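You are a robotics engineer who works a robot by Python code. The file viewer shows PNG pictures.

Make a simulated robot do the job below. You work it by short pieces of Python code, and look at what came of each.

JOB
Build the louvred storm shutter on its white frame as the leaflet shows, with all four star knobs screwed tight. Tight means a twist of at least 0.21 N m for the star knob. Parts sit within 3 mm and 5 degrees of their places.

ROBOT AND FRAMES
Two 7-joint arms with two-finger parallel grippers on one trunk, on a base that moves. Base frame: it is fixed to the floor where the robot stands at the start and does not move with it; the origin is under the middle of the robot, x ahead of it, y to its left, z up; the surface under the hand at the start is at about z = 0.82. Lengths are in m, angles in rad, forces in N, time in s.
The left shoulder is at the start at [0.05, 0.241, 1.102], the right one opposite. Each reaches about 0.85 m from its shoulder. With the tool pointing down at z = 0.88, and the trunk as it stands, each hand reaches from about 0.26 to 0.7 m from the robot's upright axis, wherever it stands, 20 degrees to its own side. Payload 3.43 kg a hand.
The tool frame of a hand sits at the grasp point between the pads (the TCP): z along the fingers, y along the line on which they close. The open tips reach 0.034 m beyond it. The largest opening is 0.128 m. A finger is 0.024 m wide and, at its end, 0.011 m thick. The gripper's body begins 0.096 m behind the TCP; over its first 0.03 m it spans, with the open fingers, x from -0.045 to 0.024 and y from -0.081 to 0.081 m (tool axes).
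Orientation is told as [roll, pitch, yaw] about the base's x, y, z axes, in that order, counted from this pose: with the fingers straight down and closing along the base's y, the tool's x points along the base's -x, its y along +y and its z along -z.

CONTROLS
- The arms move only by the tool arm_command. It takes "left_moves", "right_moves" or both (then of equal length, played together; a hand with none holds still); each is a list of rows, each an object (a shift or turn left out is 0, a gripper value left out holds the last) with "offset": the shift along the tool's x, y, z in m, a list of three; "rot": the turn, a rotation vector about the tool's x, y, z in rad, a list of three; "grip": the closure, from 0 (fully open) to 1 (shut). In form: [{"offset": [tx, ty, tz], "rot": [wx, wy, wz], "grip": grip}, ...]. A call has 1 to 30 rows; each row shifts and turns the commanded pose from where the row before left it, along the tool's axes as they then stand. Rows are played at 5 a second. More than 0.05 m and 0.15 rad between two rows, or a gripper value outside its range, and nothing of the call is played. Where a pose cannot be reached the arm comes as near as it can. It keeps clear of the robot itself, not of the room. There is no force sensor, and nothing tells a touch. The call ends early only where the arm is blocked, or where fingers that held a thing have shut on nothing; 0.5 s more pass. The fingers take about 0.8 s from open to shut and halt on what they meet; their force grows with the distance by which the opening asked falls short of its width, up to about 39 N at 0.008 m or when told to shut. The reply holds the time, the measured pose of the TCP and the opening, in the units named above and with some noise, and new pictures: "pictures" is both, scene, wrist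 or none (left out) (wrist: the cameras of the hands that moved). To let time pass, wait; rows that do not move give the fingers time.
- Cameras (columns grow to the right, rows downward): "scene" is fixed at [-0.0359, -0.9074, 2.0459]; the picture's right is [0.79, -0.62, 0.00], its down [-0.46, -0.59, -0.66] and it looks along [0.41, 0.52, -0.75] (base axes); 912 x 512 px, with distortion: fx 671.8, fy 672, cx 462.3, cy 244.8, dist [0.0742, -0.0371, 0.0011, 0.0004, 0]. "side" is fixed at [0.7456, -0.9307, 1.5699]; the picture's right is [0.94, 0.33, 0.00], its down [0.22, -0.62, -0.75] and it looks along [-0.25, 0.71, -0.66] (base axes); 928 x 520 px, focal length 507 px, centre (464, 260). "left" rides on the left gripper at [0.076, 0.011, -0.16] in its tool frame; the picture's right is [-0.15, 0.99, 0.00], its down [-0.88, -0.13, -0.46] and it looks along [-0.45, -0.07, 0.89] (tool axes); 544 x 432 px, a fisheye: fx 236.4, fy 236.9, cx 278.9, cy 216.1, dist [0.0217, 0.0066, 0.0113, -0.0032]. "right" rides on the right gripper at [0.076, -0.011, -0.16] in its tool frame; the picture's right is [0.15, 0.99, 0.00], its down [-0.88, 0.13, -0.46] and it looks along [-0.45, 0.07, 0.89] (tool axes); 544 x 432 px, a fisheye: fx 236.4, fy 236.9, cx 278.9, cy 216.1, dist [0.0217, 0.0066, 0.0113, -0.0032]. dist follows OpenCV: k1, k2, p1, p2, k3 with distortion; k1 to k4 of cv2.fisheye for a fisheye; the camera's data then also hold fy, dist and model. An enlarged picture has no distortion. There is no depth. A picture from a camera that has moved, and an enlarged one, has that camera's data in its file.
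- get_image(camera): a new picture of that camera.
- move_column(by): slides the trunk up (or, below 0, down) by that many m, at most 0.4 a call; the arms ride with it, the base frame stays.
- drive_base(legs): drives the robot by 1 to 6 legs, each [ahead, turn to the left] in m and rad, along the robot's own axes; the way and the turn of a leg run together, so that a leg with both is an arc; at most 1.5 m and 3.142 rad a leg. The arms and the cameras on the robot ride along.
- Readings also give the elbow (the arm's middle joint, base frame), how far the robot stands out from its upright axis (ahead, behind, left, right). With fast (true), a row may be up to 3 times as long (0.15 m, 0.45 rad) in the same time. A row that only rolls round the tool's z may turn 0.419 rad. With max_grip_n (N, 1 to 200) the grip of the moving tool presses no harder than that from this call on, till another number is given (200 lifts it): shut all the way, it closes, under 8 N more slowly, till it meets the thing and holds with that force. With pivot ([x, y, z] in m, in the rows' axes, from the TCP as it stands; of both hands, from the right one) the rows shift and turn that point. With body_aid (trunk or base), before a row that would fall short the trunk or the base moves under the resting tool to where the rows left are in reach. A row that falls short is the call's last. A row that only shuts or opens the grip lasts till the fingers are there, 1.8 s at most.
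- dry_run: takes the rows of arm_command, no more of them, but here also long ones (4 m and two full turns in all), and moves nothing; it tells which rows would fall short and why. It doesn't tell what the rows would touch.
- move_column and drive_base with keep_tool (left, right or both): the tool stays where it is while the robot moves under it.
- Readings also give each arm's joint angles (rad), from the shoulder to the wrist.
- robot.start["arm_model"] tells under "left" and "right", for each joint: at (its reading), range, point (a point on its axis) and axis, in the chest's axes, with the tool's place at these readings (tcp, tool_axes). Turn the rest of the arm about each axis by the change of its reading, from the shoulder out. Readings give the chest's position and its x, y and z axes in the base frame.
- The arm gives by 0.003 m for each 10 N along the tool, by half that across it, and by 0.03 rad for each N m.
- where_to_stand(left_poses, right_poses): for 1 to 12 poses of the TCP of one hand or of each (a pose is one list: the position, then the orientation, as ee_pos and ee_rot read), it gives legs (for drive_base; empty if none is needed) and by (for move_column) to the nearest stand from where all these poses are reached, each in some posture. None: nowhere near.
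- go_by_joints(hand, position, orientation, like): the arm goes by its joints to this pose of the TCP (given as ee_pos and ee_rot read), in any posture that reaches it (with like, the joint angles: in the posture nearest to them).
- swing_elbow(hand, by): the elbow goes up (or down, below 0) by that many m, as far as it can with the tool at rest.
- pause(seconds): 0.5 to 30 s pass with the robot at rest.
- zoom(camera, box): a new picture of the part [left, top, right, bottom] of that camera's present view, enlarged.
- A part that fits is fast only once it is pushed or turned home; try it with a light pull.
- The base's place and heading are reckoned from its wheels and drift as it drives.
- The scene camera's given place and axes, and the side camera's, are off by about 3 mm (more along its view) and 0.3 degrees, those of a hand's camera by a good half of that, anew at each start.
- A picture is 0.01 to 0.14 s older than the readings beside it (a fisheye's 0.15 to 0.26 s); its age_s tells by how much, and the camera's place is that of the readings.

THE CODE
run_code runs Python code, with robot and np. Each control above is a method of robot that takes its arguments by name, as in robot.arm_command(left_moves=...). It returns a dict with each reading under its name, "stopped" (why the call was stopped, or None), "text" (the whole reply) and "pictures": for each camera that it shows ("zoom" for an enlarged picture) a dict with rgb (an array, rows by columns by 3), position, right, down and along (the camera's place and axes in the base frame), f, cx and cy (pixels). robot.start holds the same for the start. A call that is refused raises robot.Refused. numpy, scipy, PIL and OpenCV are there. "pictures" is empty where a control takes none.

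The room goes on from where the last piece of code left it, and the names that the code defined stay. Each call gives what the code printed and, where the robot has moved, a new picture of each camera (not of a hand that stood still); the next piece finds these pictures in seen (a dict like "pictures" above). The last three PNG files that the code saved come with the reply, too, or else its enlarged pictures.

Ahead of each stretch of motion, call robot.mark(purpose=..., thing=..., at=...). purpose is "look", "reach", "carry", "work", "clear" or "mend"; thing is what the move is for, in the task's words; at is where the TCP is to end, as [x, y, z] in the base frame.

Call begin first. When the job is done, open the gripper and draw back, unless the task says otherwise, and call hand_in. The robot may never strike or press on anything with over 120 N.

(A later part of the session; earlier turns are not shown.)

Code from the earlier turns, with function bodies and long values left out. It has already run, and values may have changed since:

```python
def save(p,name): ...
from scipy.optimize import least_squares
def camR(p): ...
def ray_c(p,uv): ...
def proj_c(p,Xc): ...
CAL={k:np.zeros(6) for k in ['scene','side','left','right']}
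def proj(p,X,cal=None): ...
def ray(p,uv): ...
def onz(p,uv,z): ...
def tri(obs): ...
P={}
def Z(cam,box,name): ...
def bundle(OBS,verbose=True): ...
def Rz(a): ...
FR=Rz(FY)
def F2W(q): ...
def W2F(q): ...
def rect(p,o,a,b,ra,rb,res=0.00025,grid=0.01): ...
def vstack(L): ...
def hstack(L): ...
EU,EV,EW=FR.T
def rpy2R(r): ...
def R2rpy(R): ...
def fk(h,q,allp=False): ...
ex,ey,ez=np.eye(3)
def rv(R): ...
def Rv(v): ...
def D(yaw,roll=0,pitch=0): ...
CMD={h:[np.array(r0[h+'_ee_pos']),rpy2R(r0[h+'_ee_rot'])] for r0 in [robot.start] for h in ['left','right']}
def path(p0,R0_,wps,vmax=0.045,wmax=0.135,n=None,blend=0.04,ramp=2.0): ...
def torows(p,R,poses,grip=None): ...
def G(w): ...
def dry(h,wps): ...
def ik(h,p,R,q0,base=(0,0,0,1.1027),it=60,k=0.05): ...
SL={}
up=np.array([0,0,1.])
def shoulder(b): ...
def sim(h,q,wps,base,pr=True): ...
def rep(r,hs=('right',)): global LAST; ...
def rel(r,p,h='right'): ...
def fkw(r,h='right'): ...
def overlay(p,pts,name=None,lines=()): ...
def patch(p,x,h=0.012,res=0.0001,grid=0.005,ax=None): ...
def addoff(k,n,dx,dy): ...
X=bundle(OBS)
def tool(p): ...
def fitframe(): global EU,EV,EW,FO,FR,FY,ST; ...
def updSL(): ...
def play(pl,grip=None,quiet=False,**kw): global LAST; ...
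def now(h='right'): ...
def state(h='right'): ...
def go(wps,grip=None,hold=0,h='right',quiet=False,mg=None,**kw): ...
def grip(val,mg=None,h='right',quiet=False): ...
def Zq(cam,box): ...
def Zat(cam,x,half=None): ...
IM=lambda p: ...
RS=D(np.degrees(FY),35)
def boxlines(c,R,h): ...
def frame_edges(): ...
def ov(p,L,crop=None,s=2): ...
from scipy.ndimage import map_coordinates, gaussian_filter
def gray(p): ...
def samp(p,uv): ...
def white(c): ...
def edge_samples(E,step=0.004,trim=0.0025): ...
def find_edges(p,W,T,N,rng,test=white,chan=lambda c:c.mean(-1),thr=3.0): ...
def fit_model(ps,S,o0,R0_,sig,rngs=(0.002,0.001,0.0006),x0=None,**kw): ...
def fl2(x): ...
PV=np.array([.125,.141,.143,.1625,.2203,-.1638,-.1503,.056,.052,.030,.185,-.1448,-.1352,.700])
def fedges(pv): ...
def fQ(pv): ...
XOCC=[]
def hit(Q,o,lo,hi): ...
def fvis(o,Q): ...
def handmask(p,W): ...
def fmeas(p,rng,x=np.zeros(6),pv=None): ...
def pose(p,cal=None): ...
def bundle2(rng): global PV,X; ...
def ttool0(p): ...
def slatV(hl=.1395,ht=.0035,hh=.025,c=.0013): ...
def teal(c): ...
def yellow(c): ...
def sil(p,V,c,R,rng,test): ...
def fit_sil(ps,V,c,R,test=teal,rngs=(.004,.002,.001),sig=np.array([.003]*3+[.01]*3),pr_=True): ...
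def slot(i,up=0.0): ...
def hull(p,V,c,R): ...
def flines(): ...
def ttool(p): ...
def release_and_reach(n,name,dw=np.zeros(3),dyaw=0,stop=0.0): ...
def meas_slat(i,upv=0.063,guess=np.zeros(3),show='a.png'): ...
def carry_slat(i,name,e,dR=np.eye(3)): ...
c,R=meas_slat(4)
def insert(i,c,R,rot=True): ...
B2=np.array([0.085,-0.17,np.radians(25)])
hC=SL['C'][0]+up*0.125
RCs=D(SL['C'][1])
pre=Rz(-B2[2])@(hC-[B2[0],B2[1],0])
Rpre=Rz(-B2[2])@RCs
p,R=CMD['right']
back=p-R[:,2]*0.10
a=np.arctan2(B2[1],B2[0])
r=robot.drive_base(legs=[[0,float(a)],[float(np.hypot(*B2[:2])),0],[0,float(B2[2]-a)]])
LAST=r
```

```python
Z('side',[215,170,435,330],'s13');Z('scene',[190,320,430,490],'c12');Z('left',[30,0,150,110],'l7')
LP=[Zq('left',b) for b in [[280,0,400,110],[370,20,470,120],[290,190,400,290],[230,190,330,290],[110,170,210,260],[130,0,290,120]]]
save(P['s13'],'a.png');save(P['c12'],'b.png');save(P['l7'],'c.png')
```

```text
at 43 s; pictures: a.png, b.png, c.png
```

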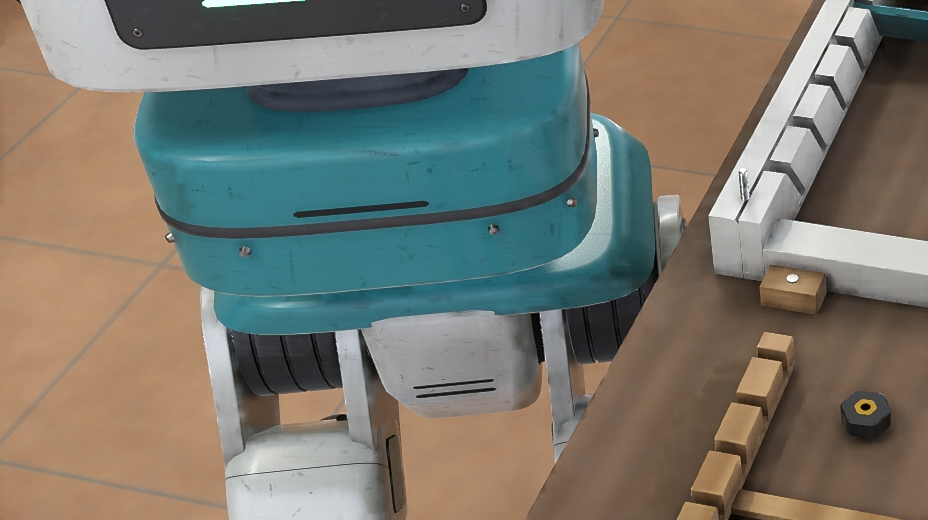

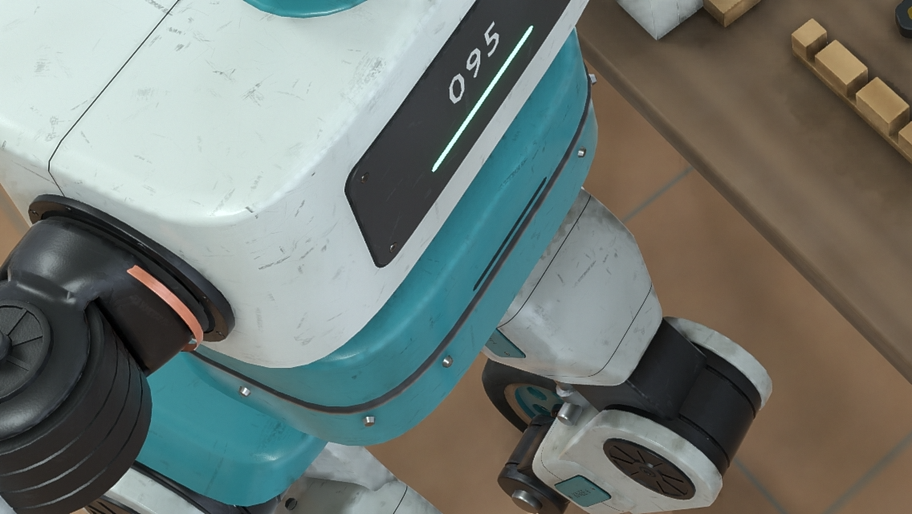

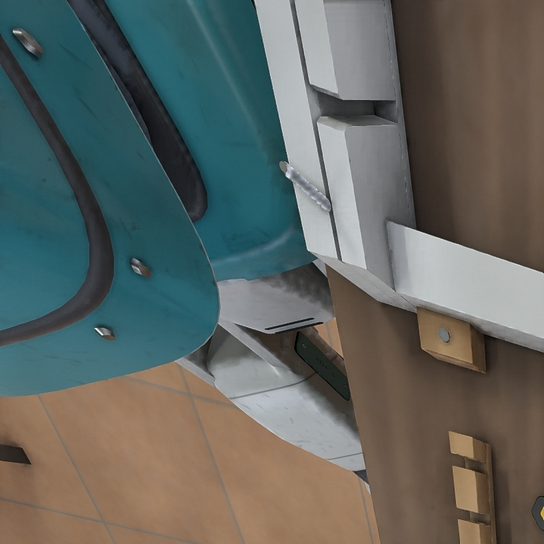

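```python
for a_,b_ in [((571,203),(592,79)),((493,229),(581,152)),((244,251),(447,361)),((170,238),(369,420))]:
    x_,e_=tri([(P['s13'],a_),(P['c12'],b_)]); print(x_,e_,Rz(1.1)@(x_-[0.080,-0.1586,0]))
robot.mark(purpose='reach',thing='third slat',at=(SL['C'][0]+up*.002).tolist())
r=robot.drive_base(legs=[[0,float(np.radians(24)+1.1)]]); LAST=r; print(r['text'])
```

```text
[ 0.2473 -0.1995  0.9014] [0.4, 0.4] [0.1124 0.1306 0.9014]
[ 0.2129 -0.2411  0.9016] [0.2, 0.2] [0.1338 0.081  0.9016]
[ 0.0754 -0.313   0.9023] [0.0, 0.0] [ 0.1355 -0.0741  0.9023]
[ 0.0218 -0.3168  0.9017] [0.1, 0.1] [ 0.1146 -0.1236  0.9017]
time: 47.2
left_ee_pos: [0.2595, 0.4173, 1.061]
left_ee_rot: [0.001, 0.001, 0.424]
left_opening: 0.128
left_joint angles: [2.203, 1.269, -1.724, 1.609, -1.356, 2.011, -2.768]
left_elbow: [-0.0087, 0.3868, 1.1661]
right_ee_pos: [0.5438, -0.5317, 0.9958]
right_ee_rot: [-0.003, 0.0, 0.08]
right_opening: 0.0217
right_joint angles: [1.606, 1.806, -1.166, 1.911, -1.428, 1.99, -2.662]
right_elbow: [0.3015, -0.6591, 1.1074]
trunk travel left (down, up): [-0.273, 0.128]
robot x, y, heading: [0.0786, -0.1599, 0.425]
stands out: [0.445, 0.28, 0.589, 0.6]
chest position: [0.0801, -0.1587, 1.1031]
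chest axes: [[0.9112, 0.412, 0.0], [-0.412, 0.9112, 0.0001], [0.0001, -0.0001, 1.0]]
at 47 s; pictures: scene, right, left, side
```

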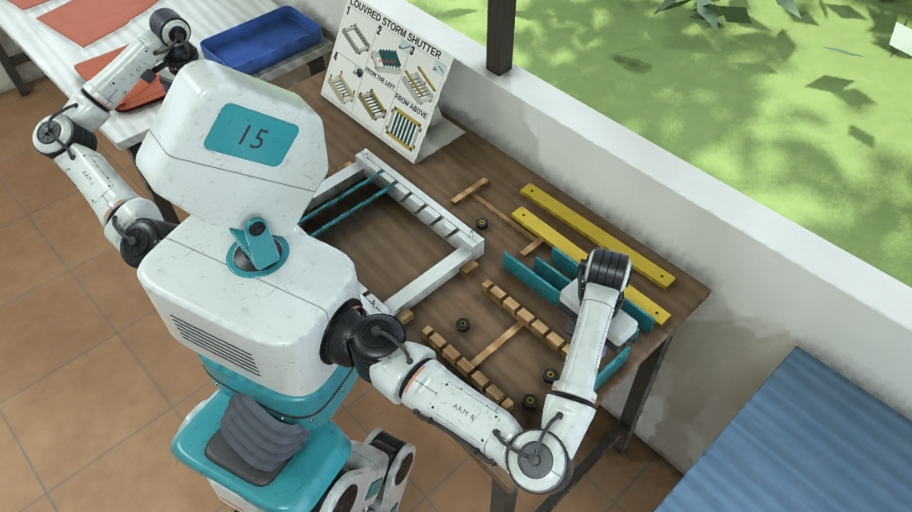

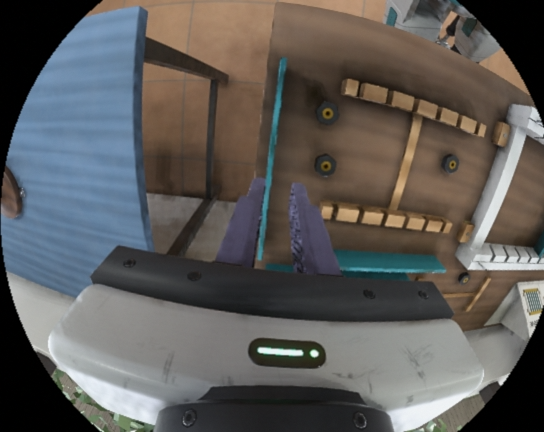

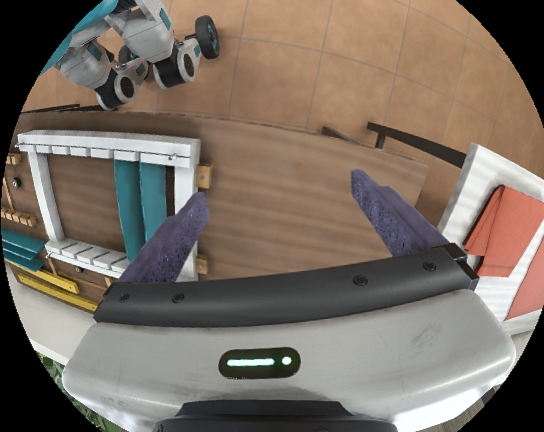

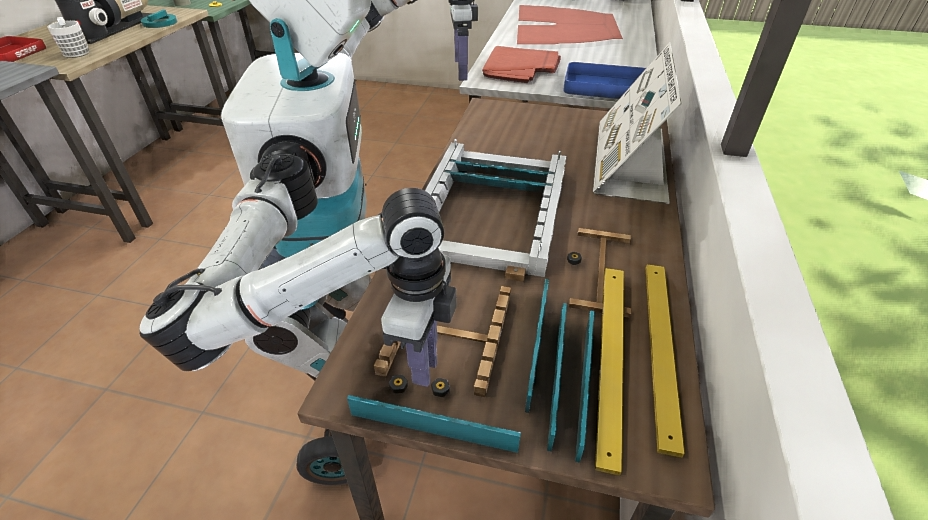

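```python
from scipy import ndimage as ndi
ODO=[np.eye(3),np.zeros(3)]
def wfix(p):
    if p['cam'] in('left','right'):
        p['position']=ODO[0]@p['position']+ODO[1]
        for k in('right','down','along'): p[k]=ODO[0]@p[k]
    return p
def now(h='right'):
    p=dict(robot.get_image(camera=h)['pictures'][h]); p['cam']=h; return wfix(p)
def Zq(cam,box):
    r=robot.zoom(camera=cam,box=[int(round(b)) for b in box]); p=dict(r['pictures']['zoom']); p['cam']=cam; return wfix(p)
def blob(p,x,kind='brass',h=0.022,res=0.00015):
    a=np.array(rect(p,np.array(x),ex,ey,(-h,h),(-h,h),res=res,grid=0)).astype(float); a=gaussian_filter(a,(1,1,0))
    if kind=='brass':
        s=(a[...,0]+a[...,1])/2-a[...,2]; m=ndi.binary_fill_holes(s>0.55*np.percentile(s,98.5)); A=1.45e-4
    else:
        s=a[...,:2].mean(-1); m0=s>0.72*np.percentile(s,85); m=ndi.binary_fill_holes(m0)&~m0; A=5.7e-5; m=ndi.binary_fill_holes(m)
    l,n=ndi.label(m)
    if n==0: return None
    ar=ndi.sum(m,l,range(1,n+1))*res**2; j=np.argmin(np.abs(np.log(ar/A)))
    if not .75<ar[j]/A<1.3: return None
    cy,cx=ndi.center_of_mass(l==j+1); return np.array(x)+[-h+cx*res,h-cy*res,0]
gcount=[10]
def locate(ps,pobs=(),sig=np.array([.01,.01,.003,.004,.004,.02]),rngs=(.003,.0015,.0007),edges=True,show=True):
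    """fit the hand camera's pose (world-axes shift and turn about the TCP); pobs: (pic,uv,X)"""
    gcount[0]+=1; g='g%d'%gcount[0]; CAL[g]=np.zeros(6); allp=list(ps)+[o[0] for o in pobs]
    for p in allp: p['grp']=g
    p=allp[0]; o0,Rc_=pose(p); t0,_=ttool(p); c0=CAL[p['cam']]; x=np.zeros(6)
    def setx(x):
        o=t0+x[:3]+Rv(x[3:])@(o0-t0); R=Rv(x[3:])@Rc_; CAL[g]=np.r_[p['R'].T@(o-p['position']),rv(p['R'].T@R)]-c0
    W=F2W(fQ(PV))
    for rng in ([None] if pobs else [])+(list(rngs) if edges else []):
        ms=[fmeas(q,rng) for q in ps] if rng else []
        def f(x):
            setx(x); r=[(proj(q,Xw)[0]-uv)/0.7 for q,uv,Xw in pobs]
            for q,m in zip(ps,ms):
                if len(m):
                    r1=((proj(q,W[m[:,0].astype(int)])-m[:,1:3])*m[:,3:5]).sum(1); fs=max(.7,rng*700); r.append(np.sign(r1)*fs*np.sqrt(np.log1p((r1/fs)**2))*.6)
            return np.concatenate(r+[x/sig])
        s=least_squares(f,x,x_scale=1e-3); x=s.x
    setx(x); print('  locate n',[len(m) for m in ms],'pts',np.round(s.fun[:2*len(pobs)]*.7,1),'med',round(np.median(np.abs(s.fun[:-6]))/.6,2),'x',np.round(x*1000,2),'sd',np.round(np.sqrt(np.diag(np.linalg.inv(s.jac.T@s.jac)))*1000,2))
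    return ttool(p)
def kobs(ns,half=35):
    out=[]
    for n in ns:
        p=Zat('right',X[n],half); b=blob(p,X[n],'brass' if n[0]=='k' else 'hole')
        if b is not None: out.append((p,proj(p,b)[0],X[n])); print(n,np.round((b-X[n])*1000,1))
    return out
for n,ks in dict(C=['c3','c4','s4','s6'],D=['c4','c5','s6','s7'],E=['c4','c5','s6','s7'],F=['c4','c5','s6','s7']).items():
    c,R=fit_sil([P[k] for k in ks],slatV(),SL[n][0]-up*.025,D(SL[n][1]),rngs=(.0015,.001),sig=np.array([.002,.002,.0002,.001,.001,.01])); SL[n]=(c+up*.025,np.degrees(R2rpy(R)[2])); print(n,SL[n])
po=kobs(['kA','kB','kC','kD'])
ps=[Zq('right',b) for b in[[470,85,544,185],[450,190,544,285]]]
tt,Rtt=locate(ps,po); print(tt,np.degrees(R2rpy(Rtt)),tool(ps[0])[0])
g=ps[0]['grp']; pe=[Zat('right',X[n]) for n in('C_N','C_F')]
for p in pe:p['grp']=g
hstack([ov(p,flines(),s=1) for p in ps]).save('a.png'); hstack([ov(p,hull(p,slatV(),SL['C'][0]-up*.025,D(SL['C'][1])),s=1) for p in pe]).save('b.png')
```

```text
sil n [119, 35, 125, 35] med px 0.18 x [ 0.16 -0.11 -0.08 -0.22  0.15 -3.04] sd [0.11 0.08 0.15 0.91 0.91 0.64]
C (array([ 0.5522, -0.5379,  0.8708]), np.float64(5.510136472615175))
  sil n [74, 39, 37, 81] med px 0.19 x [ 0.28  0.3  -0.1  -0.17 -0.11 -1.2 ] sd [0.16 0.07 0.14 0.94 0.89 0.63]
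D (array([ 0.6716, -0.3152,  0.8708]), np.float64(-83.55124403663463))
  sil n [103, 30, 69, 46] med px 0.2 x [ 0.26  0.21 -0.12  0.37 -0.11  0.18] sd [0.15 0.07 0.14 0.95 0.89 0.67]
E (array([ 0.7197, -0.3704,  0.8708]), np.float64(-82.96150060091996))
  sil n [110, 49, 78, 38] med px 0.17 x [ 0.03  0.07 -0.12  0.44 -0.03  0.45] sd [0.16 0.07 0.13 0.94 0.88 0.59]
F (array([ 0.7682, -0.3734,  0.8708]), np.float64(-84.46013744909236))
kA [-1.3 -2.9  0. ]
kB [ 0.4 -2.2  0. ]
kC [-0.1 -1.9  0. ]
kD [-3.2 -1.   0. ]
  locate n [131, 427] pts [-0.4 -0.1 -0.3 -0.3  0.4  0.2 -0.7 -0.1] med 0.13 x [-0.55  1.63  1.72 -1.77  0.96 -7.17] sd [0.2  0.11 0.39 0.7  0.92 0.24]
[ 0.5436 -0.5287  0.997 ] [-0.3223  0.1004  4.3418] [ 0.5443 -0.5314  0.9954]
at 47 s; pictures: a.png, b.png
```

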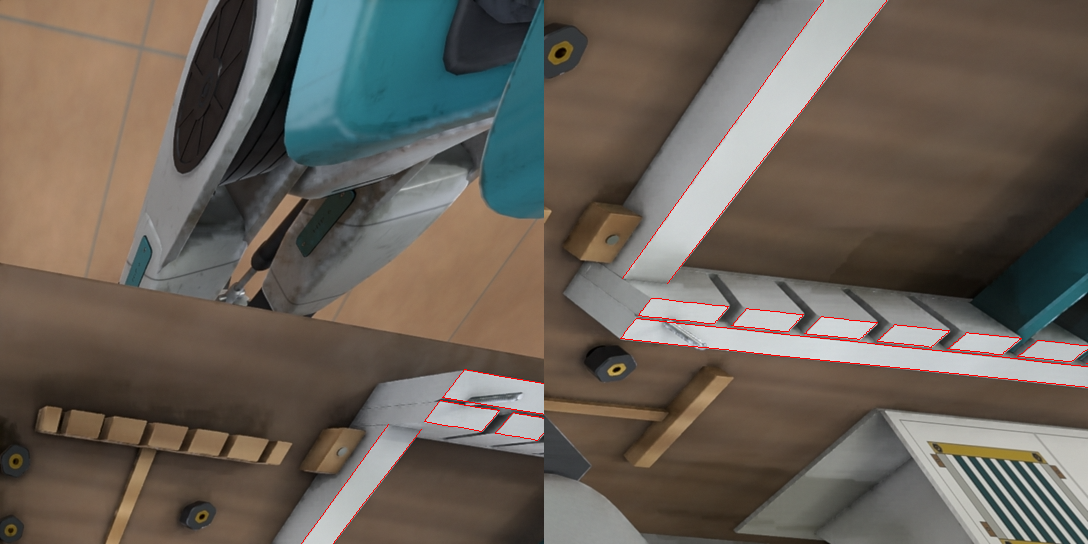

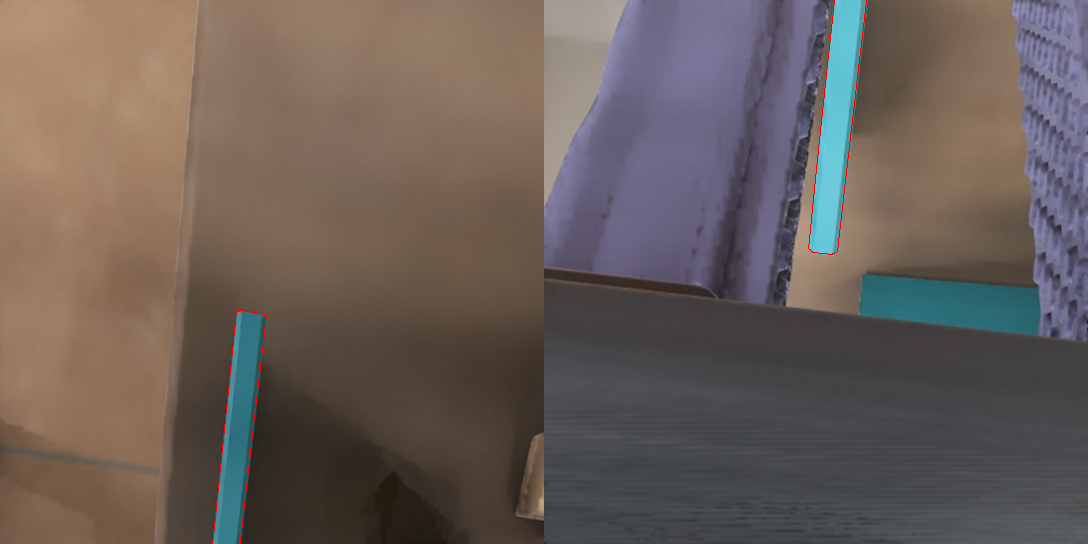

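```python
def resync(tt,Rtt,odo=True):
    a,R=tool(now()); dy=Rz(rv(Rtt@R.T)[2])
    if odo:
        d=tt-dy@a; d[2]=0; ODO[1]=dy@ODO[1]+d; ODO[0]=dy@ODO[0]
    CMD['right']=[tt.copy(),dy@R]
resync(tt,Rtt)
gC=SL['C'][0]+up*.002; Rg=D(SL['C'][1])
dry('right',[(gC,Rg),(gC+up*.115,Rg),(slot(3,.15),RS),(slot(3,.027),RS)])
go([(gC+up*.06,Rg,.02),(gC,Rg)],hold=1,vmax=.035)
```

```text
every row is in reach
t 48.9 stopped None chest [0.08, -0.1586, 1.1031]
  right [ 0.5521 -0.5369  0.8714] [0.2  0.02 5.48] open 0.0217 q [1.485, 1.892, -1.491, 1.957, -1.545, 1.559, -2.752] | err mm [-0.2  1.1 -1.4] mrad [ 3.5  0.6 -0.6]
at 49 s; pictures: scene, right, side
```

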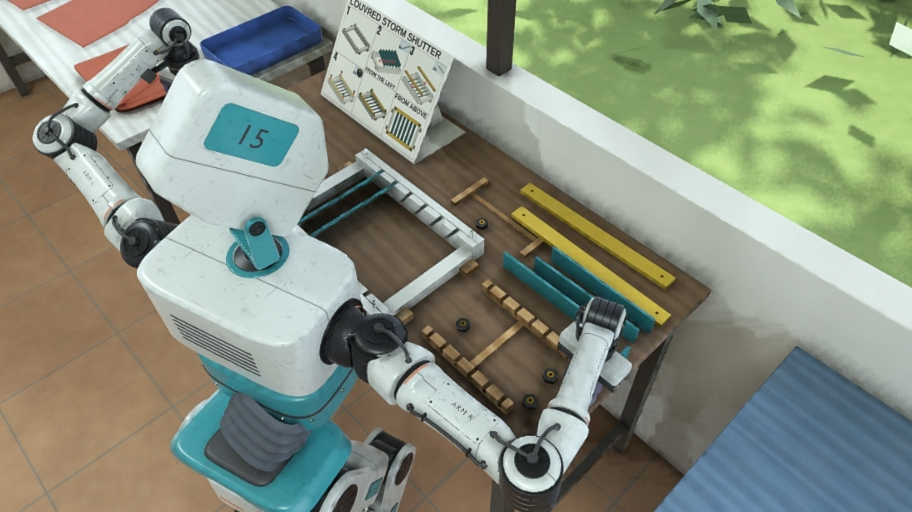

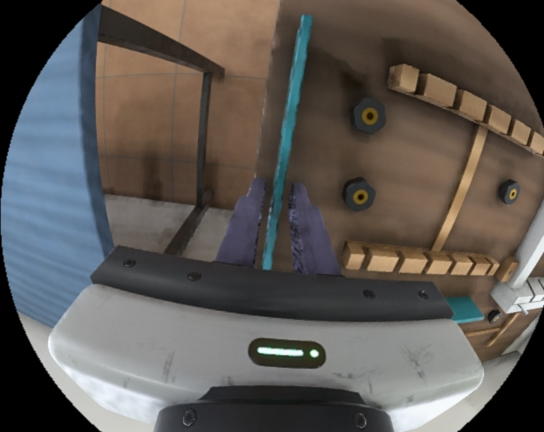

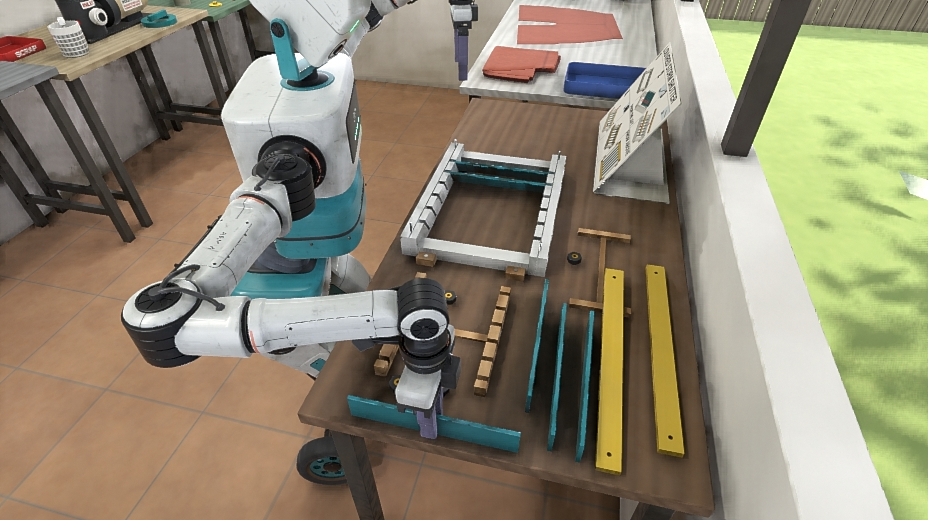

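```python
RSF=FR.T@RS
def setocc(done,held=None):
    XOCC.clear()
    for i in done: XOCC.append((W2F(slot(i)),RSF,[.14,.0045,.026]))
    if held is not None: XOCC.append((W2F(held),RSF,[.141,.006,.028]))
def frame_views(cam,half=50,n=7):
    p=now(cam); Q=fQ(PV); W=F2W(Q); ix=fvis(W2F(pose(p)[0]),Q); W=W[ix]; W=W[handmask(p,W)]; uv=proj(p,W)
    uv=uv[(uv[:,0]>3)&(uv[:,0]<541)&(uv[:,1]>3)&(uv[:,1]<429)&(np.hypot(uv[:,0]-279,uv[:,1]-216)<262)]; out=[]
    while len(uv)>12 and len(out)<n:
        d=np.abs(uv[:,None]-uv[None]).max(2)<half*.9; j=d.sum(1).argmax(); u=np.clip(uv[j],half,[544-half,432-half]); out.append(Zq(cam,[*(u-half),*(u+half)])); uv=uv[~d[j]]
    return out
def meas_slat2(i,upv=0.063,left=True):
    c0=slot(i,upv); setocc(range(i+1,6),c0)
    pr=frame_views('right'); tt,Rtt=locate(pr,sig=np.array([.004,.004,.003,.004,.004,.006]),rngs=(.004,.003,.0015,.0007))
    print('  tool err',np.round(RS.T@(tt-slot(i,upv+.027))*1000,2),np.round(rv(RS.T@Rtt)*1000,1))
    q=Zq('right',[265,0,345,80]); q['grp']=pr[0]['grp']; ps=[q]; ms=[c0-EU*.13]
    if left:
        pl=frame_views('left',n=4); locate(pl,sig=np.array([.004,.004,.003,.004,.004,.006]),rngs=(.004,.003,.0015,.0007))
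        for s in(-1,1): q=Zat('left',c0+s*EU*.12); q['grp']=pl[0]['grp']; ps.append(q); ms.append(c0+s*EU*.125)
    for cam in('scene','side'):
        for s in(-1,1): ps.append(Zat(cam,c0+s*EU*.10)); ms.append(c0+s*EU*.125)
    c,R=fit_sil(ps,slatV(),tt+Rtt@[0,0,.027],Rtt,rngs=(.003,.002,.001),sig=np.array([.002,.0004,.002,.004,.006,.004]))
    print('  slat err',np.round(RS.T@(c-c0)*1000,2),np.round(rv(RS.T@R)*1000,1))
    I=[ov(p,hull(p,slatV(),c,R)+flines(),(m,170),2 if p['cam']!='right' else 1) for p,m in zip(ps,ms)]
    vstack([hstack(I[:-4]+[ov(pr[0],flines(),s=1).resize((340,340))]),hstack(I[-4:])]).save('a.png'); return c,R
carry_slat(3,'third slat',np.array([0,0.001,0.0]))
c,R=meas_slat2(3)
```

```text
opening 0.0064
t 55.0 stopped None chest [0.0801, -0.1586, 1.1032]
  right [0.4647 0.0617 0.9226] [34.99 -0.25  5.38] open 0.0064 q [1.482, 0.522, -1.428, 1.948, -1.721, 1.091, -1.375] | err mm [ 1.8  1.9 -0.4] mrad [ 0.2 -4.5 -3.2]
  locate n [151, 111, 112, 58, 75, 125, 105] pts [] med 0.23 x [-1.44 -1.31  0.42 -2.08  4.76 -2.05] sd [0.06 0.08 0.07 0.42 0.5  0.26]
  tool err [-0.32  0.55  0.45] [ 2.4 -2.2  1.8]
  locate n [430, 244, 186, 38] pts [] med 0.11 x [-0.23 -1.28 -0.5   0.75  0.66 -1.39] sd [0.18 0.15 0.53 0.78 0.72 0.41]
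  sil n [51, 69, 76, 52, 31, 48, 46] med px 0.18 x [-0.78  0.13 -0.19  0.95  1.16  0.59] sd [0.07 0.07 0.1  2.17 1.12 0.76]
  slat err [-1.16  0.61  0.26] [ 3.4 -1.1  2.3]
at 55 s; pictures: scene, right, side, a.png
```

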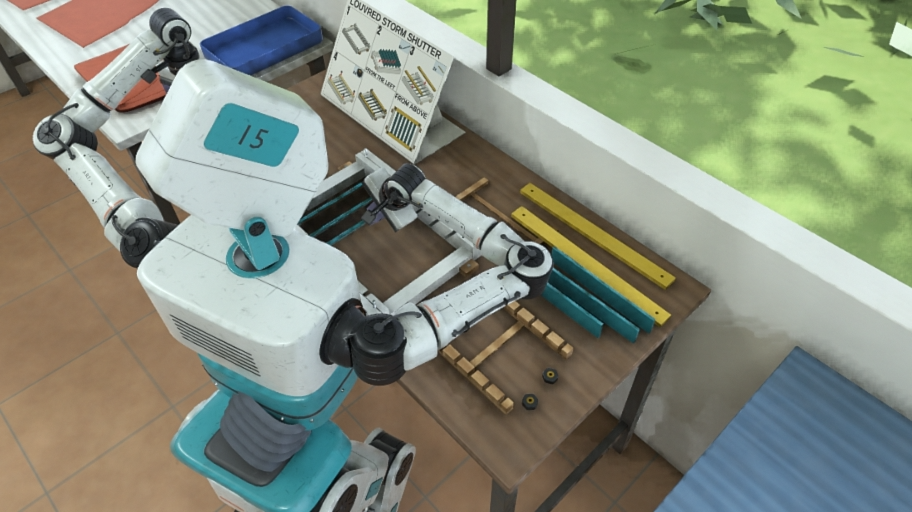

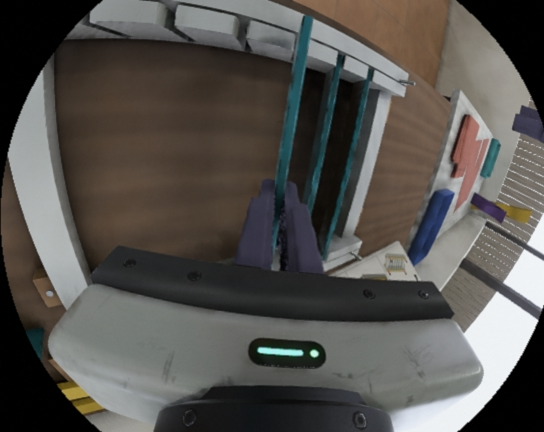

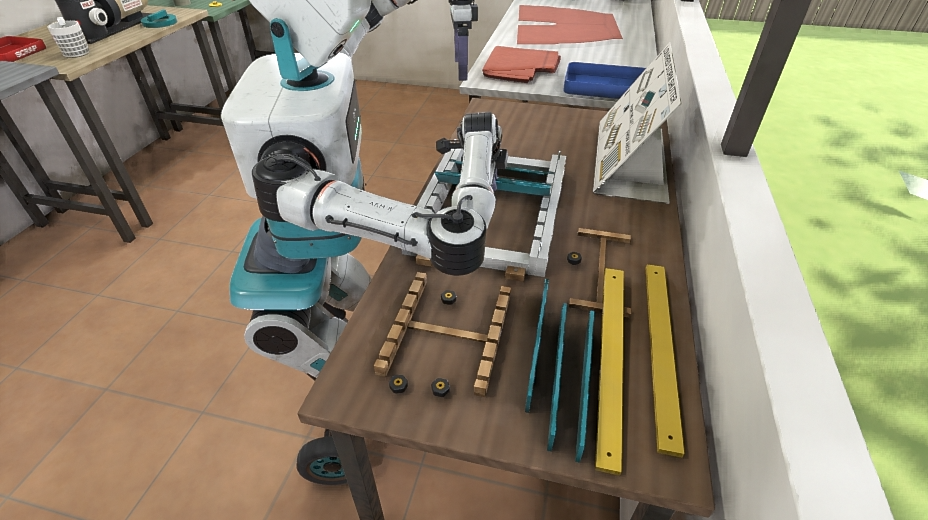

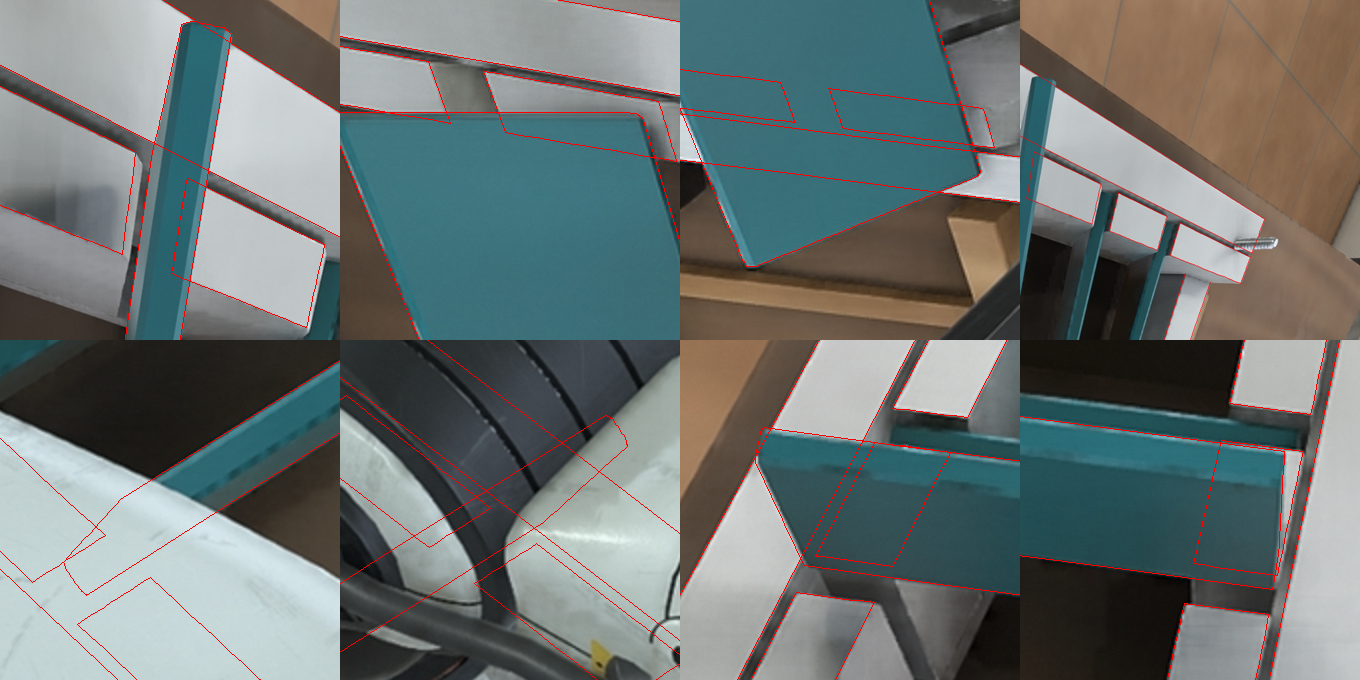

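```python
insert(3,c,R)
g=SL['D'][0]+up*.002;Rg=D(SL['D'][1])
dry('right',[(CMD['right'][0]-RS[:,2]*.09,RS),(g+up*.09,Rg),(g,Rg),(g+up*.115,Rg),(slot(2,.15),RS),(slot(2,.027),RS)])
```

```text
t 57.1 stopped None chest [0.0799, -0.1585, 1.1033]
  right [0.4602 0.0965 0.8709] [34.93 -0.32  5.47] open 0.0064 q [1.398, 0.414, -1.496, 1.843, -1.845, 1.018, -1.363] | err mm [1.9 1.2 0.2] mrad [-0.7 -5.6 -1.6]
every row is in reach
at 57 s; pictures: scene, right, side, a.png
```

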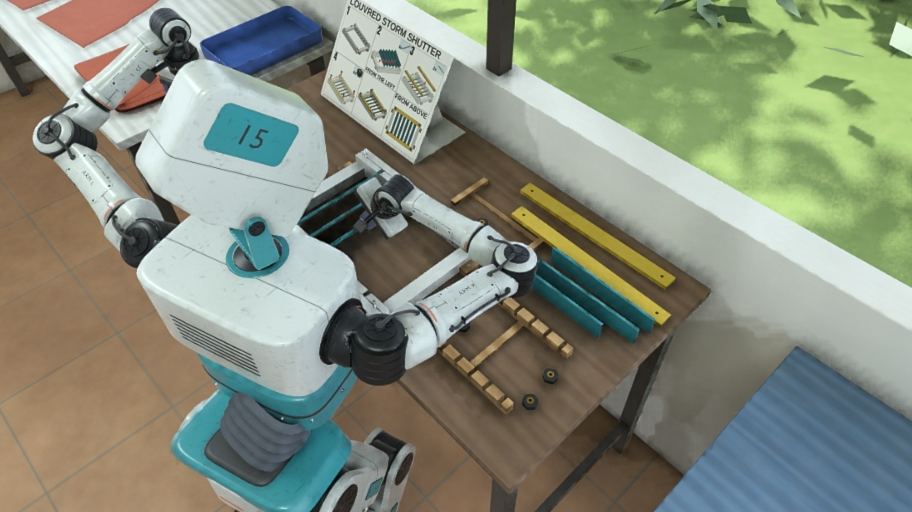

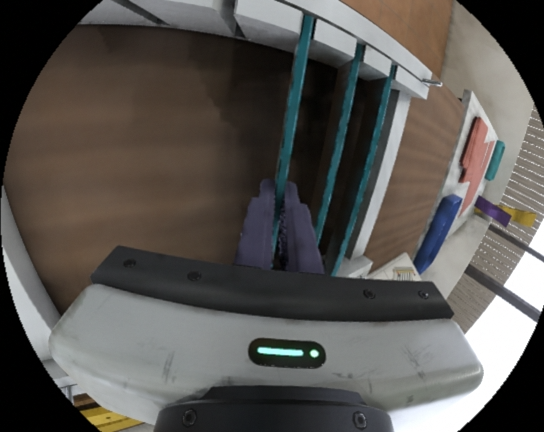

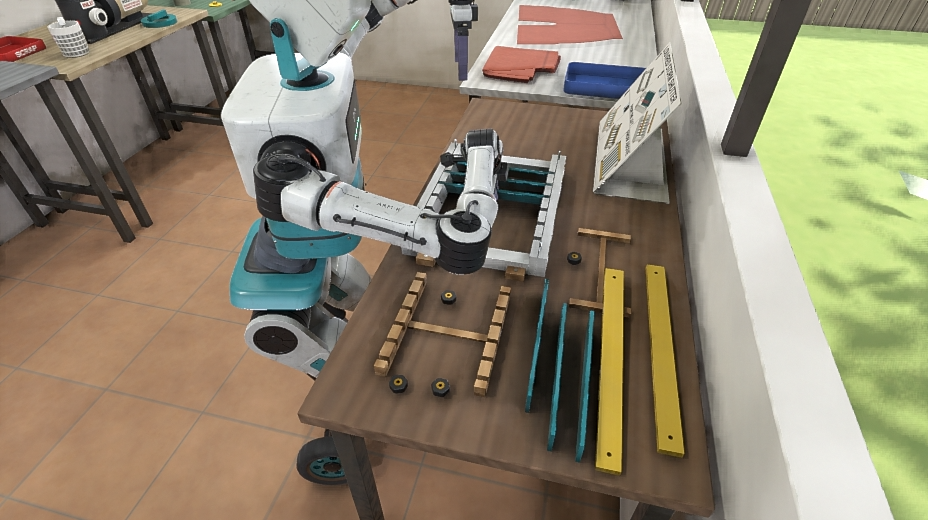

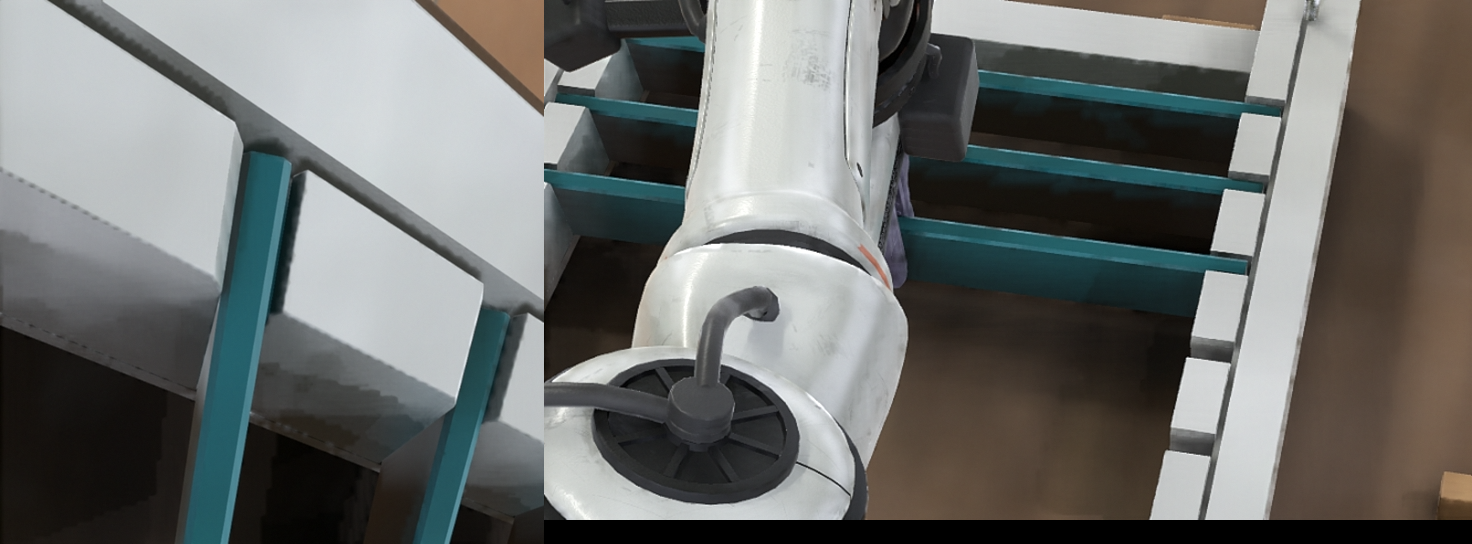

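```python
g,Rg=release_and_reach('D','fourth slat')
def in_hand():
    ps=[Zq('right',[265,0,345,80]),Zq('right',[240,170,320,270])]; a,R_=ttool(ps[0])
    c,R=fit_sil(ps,slatV(),a+R_@[0,0,.027],R_,sig=np.array([.004,.004,.0005,.002,.002,.01]),rngs=(.005,.002,.001)); return R_.T@(c-a)
print(in_hand()*1000); IM(now()).resize((8,8)).save('a.png')
```

```text
t 62.0 stopped None chest [0.0804, -0.1587, 1.1005]
  right [ 0.672  -0.3159  0.8715] [  0.01  -0.1  -83.86] open 0.0218 q [1.508, 1.131, -1.471, 1.627, -1.597, 1.616, -0.764] | err mm [ 0.4 -0.7 -1.3] mrad [-1.8 -0.4 -5.4]
  sil n [71, 61] med px 0.23 x [ 0.39 -0.53  0.16 -1.85 -0.2  -3.38] sd [0.21 0.06 0.49 1.54 1.99 0.53]
[ 0.3915 -0.5319 27.1579]
at 62 s; pictures: scene, right, side, a.png
```

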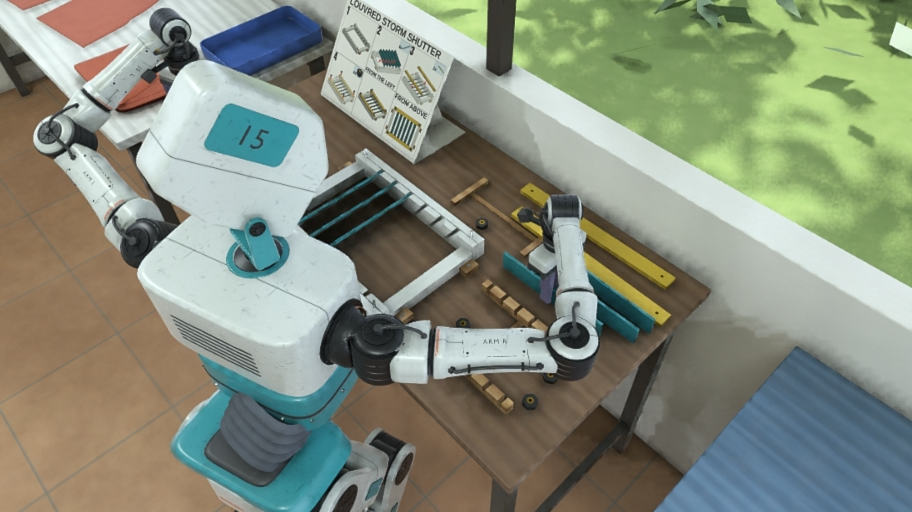

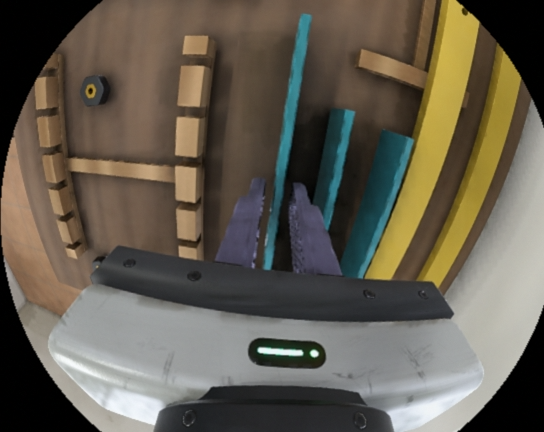

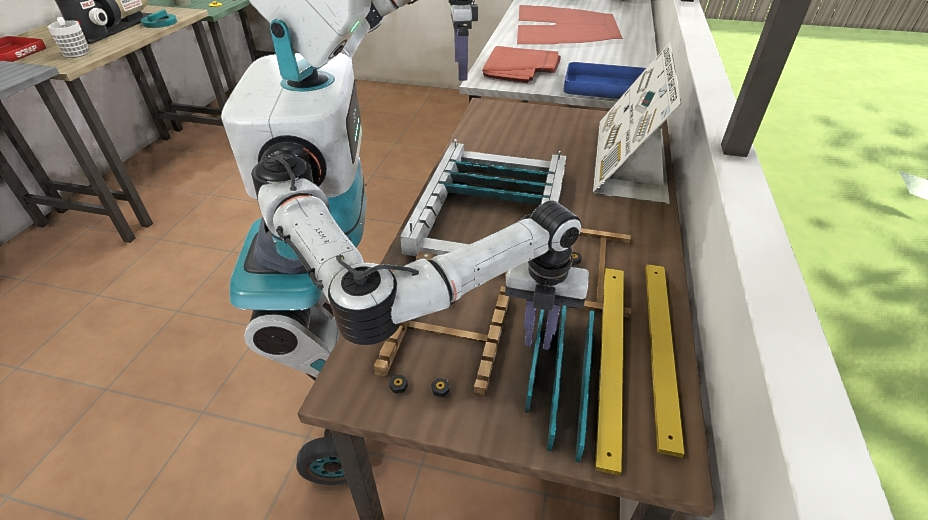

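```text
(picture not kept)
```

```python
carry_slat(2,'fourth slat',np.array([0,0.0012,0.0]))
c,R=meas_slat2(2)
```

```text
opening 0.006
t 67.8 stopped None chest [0.0804, -0.1587, 1.1009]
  right [0.4687 0.0044 0.922 ] [34.88 -0.08  5.39] open 0.006 q [1.44, 0.712, -1.375, 2.098, -1.688, 1.112, -1.426] | err mm [ 0.4  0.5 -0.8] mrad [-2.  -1.6 -3. ]
  locate n [200, 148, 115, 118, 108, 94, 18] pts [] med 0.26 x [-1.24 -1.59 -0.03 -2.6   1.91 -0.52] sd [0.06 0.07 0.1  0.45 0.45 0.23]
  tool err [ 1.   -1.39  0.29] [ 5.1 -1.1  0.5]
  locate n [395, 169, 187, 37] pts [] med 0.14 x [-0.46 -1.28 -0.19  0.72  0.45 -1.42] sd [0.18 0.16 0.52 0.77 0.77 0.45]
  sil n [54, 28, 77, 47, 27, 50, 44] med px 0.4 x [ 1.11  0.13 -2.04 -1.34  4.66  1.38] sd [0.11 0.07 0.17 2.45 1.64 0.76]
  slat err [ 2.08 -1.39 -1.76] [3.8 3.6 1.9]
at 68 s; pictures: scene, right, side, a.png
```

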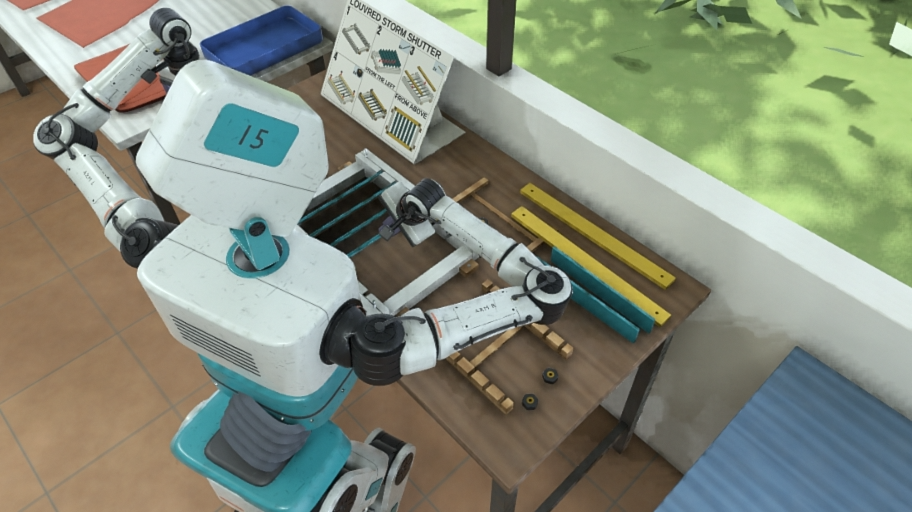

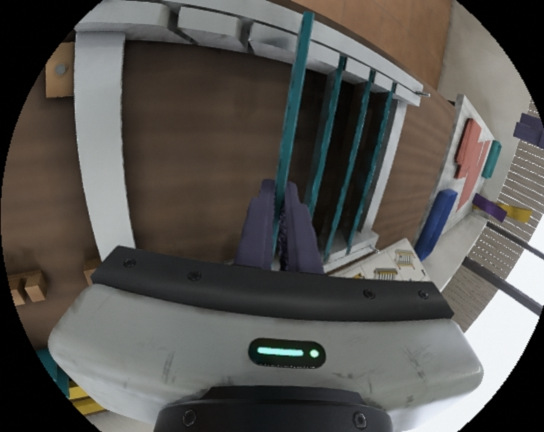

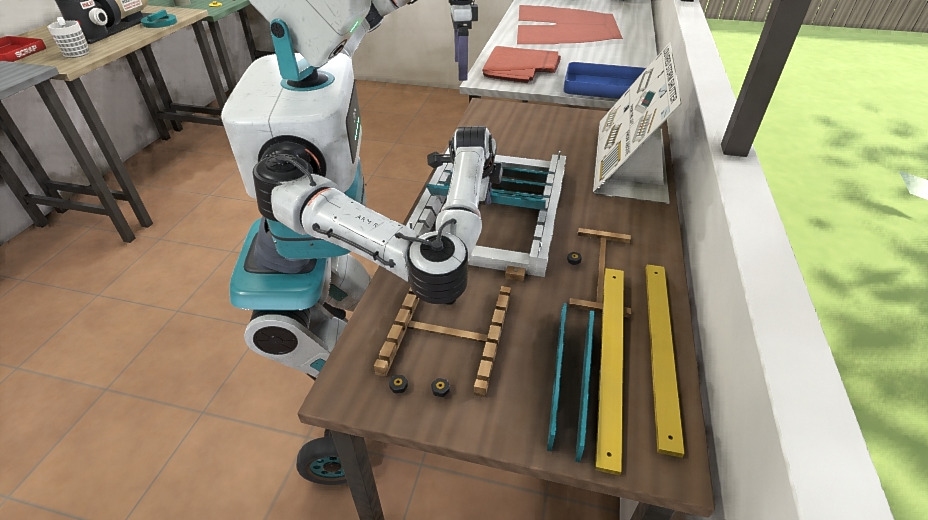

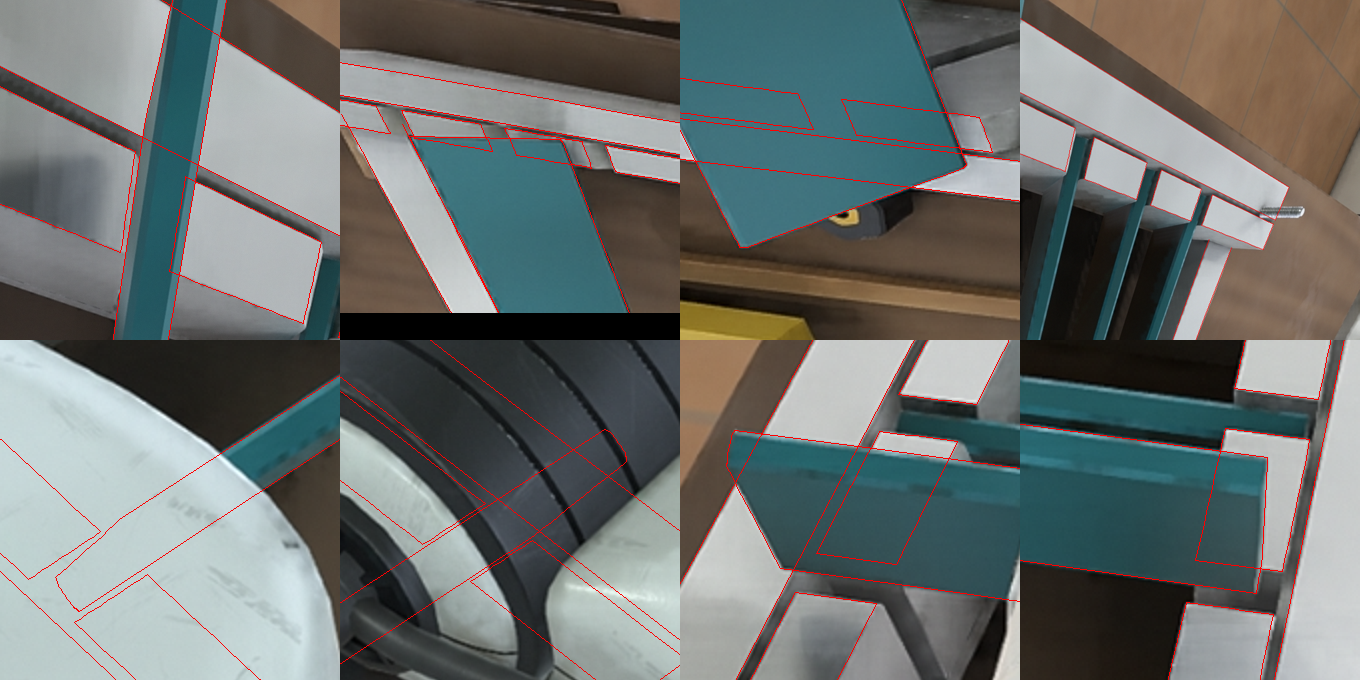

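```python
insert(2,c,R)
g=SL['E'][0]+up*.002;Rg=D(SL['E'][1])
dry('right',[(CMD['right'][0]-RS[:,2]*.09,RS),(g+up*.09,Rg),(g,Rg),(g+up*.115,Rg),(slot(1,.15),RS),(slot(1,.027),RS)])
```

```text
t 69.9 stopped None chest [0.0805, -0.1587, 1.1009]
  right [0.4675 0.0432 0.8679] [34.72 -0.14  5.39] open 0.006 q [1.349, 0.586, -1.452, 1.986, -1.836, 1.038, -1.407] | err mm [ 0.8  0.7 -2.2] mrad [-4.6 -2.9 -3. ]
every row is in reach
at 70 s; pictures: scene, right, side, a.png
```

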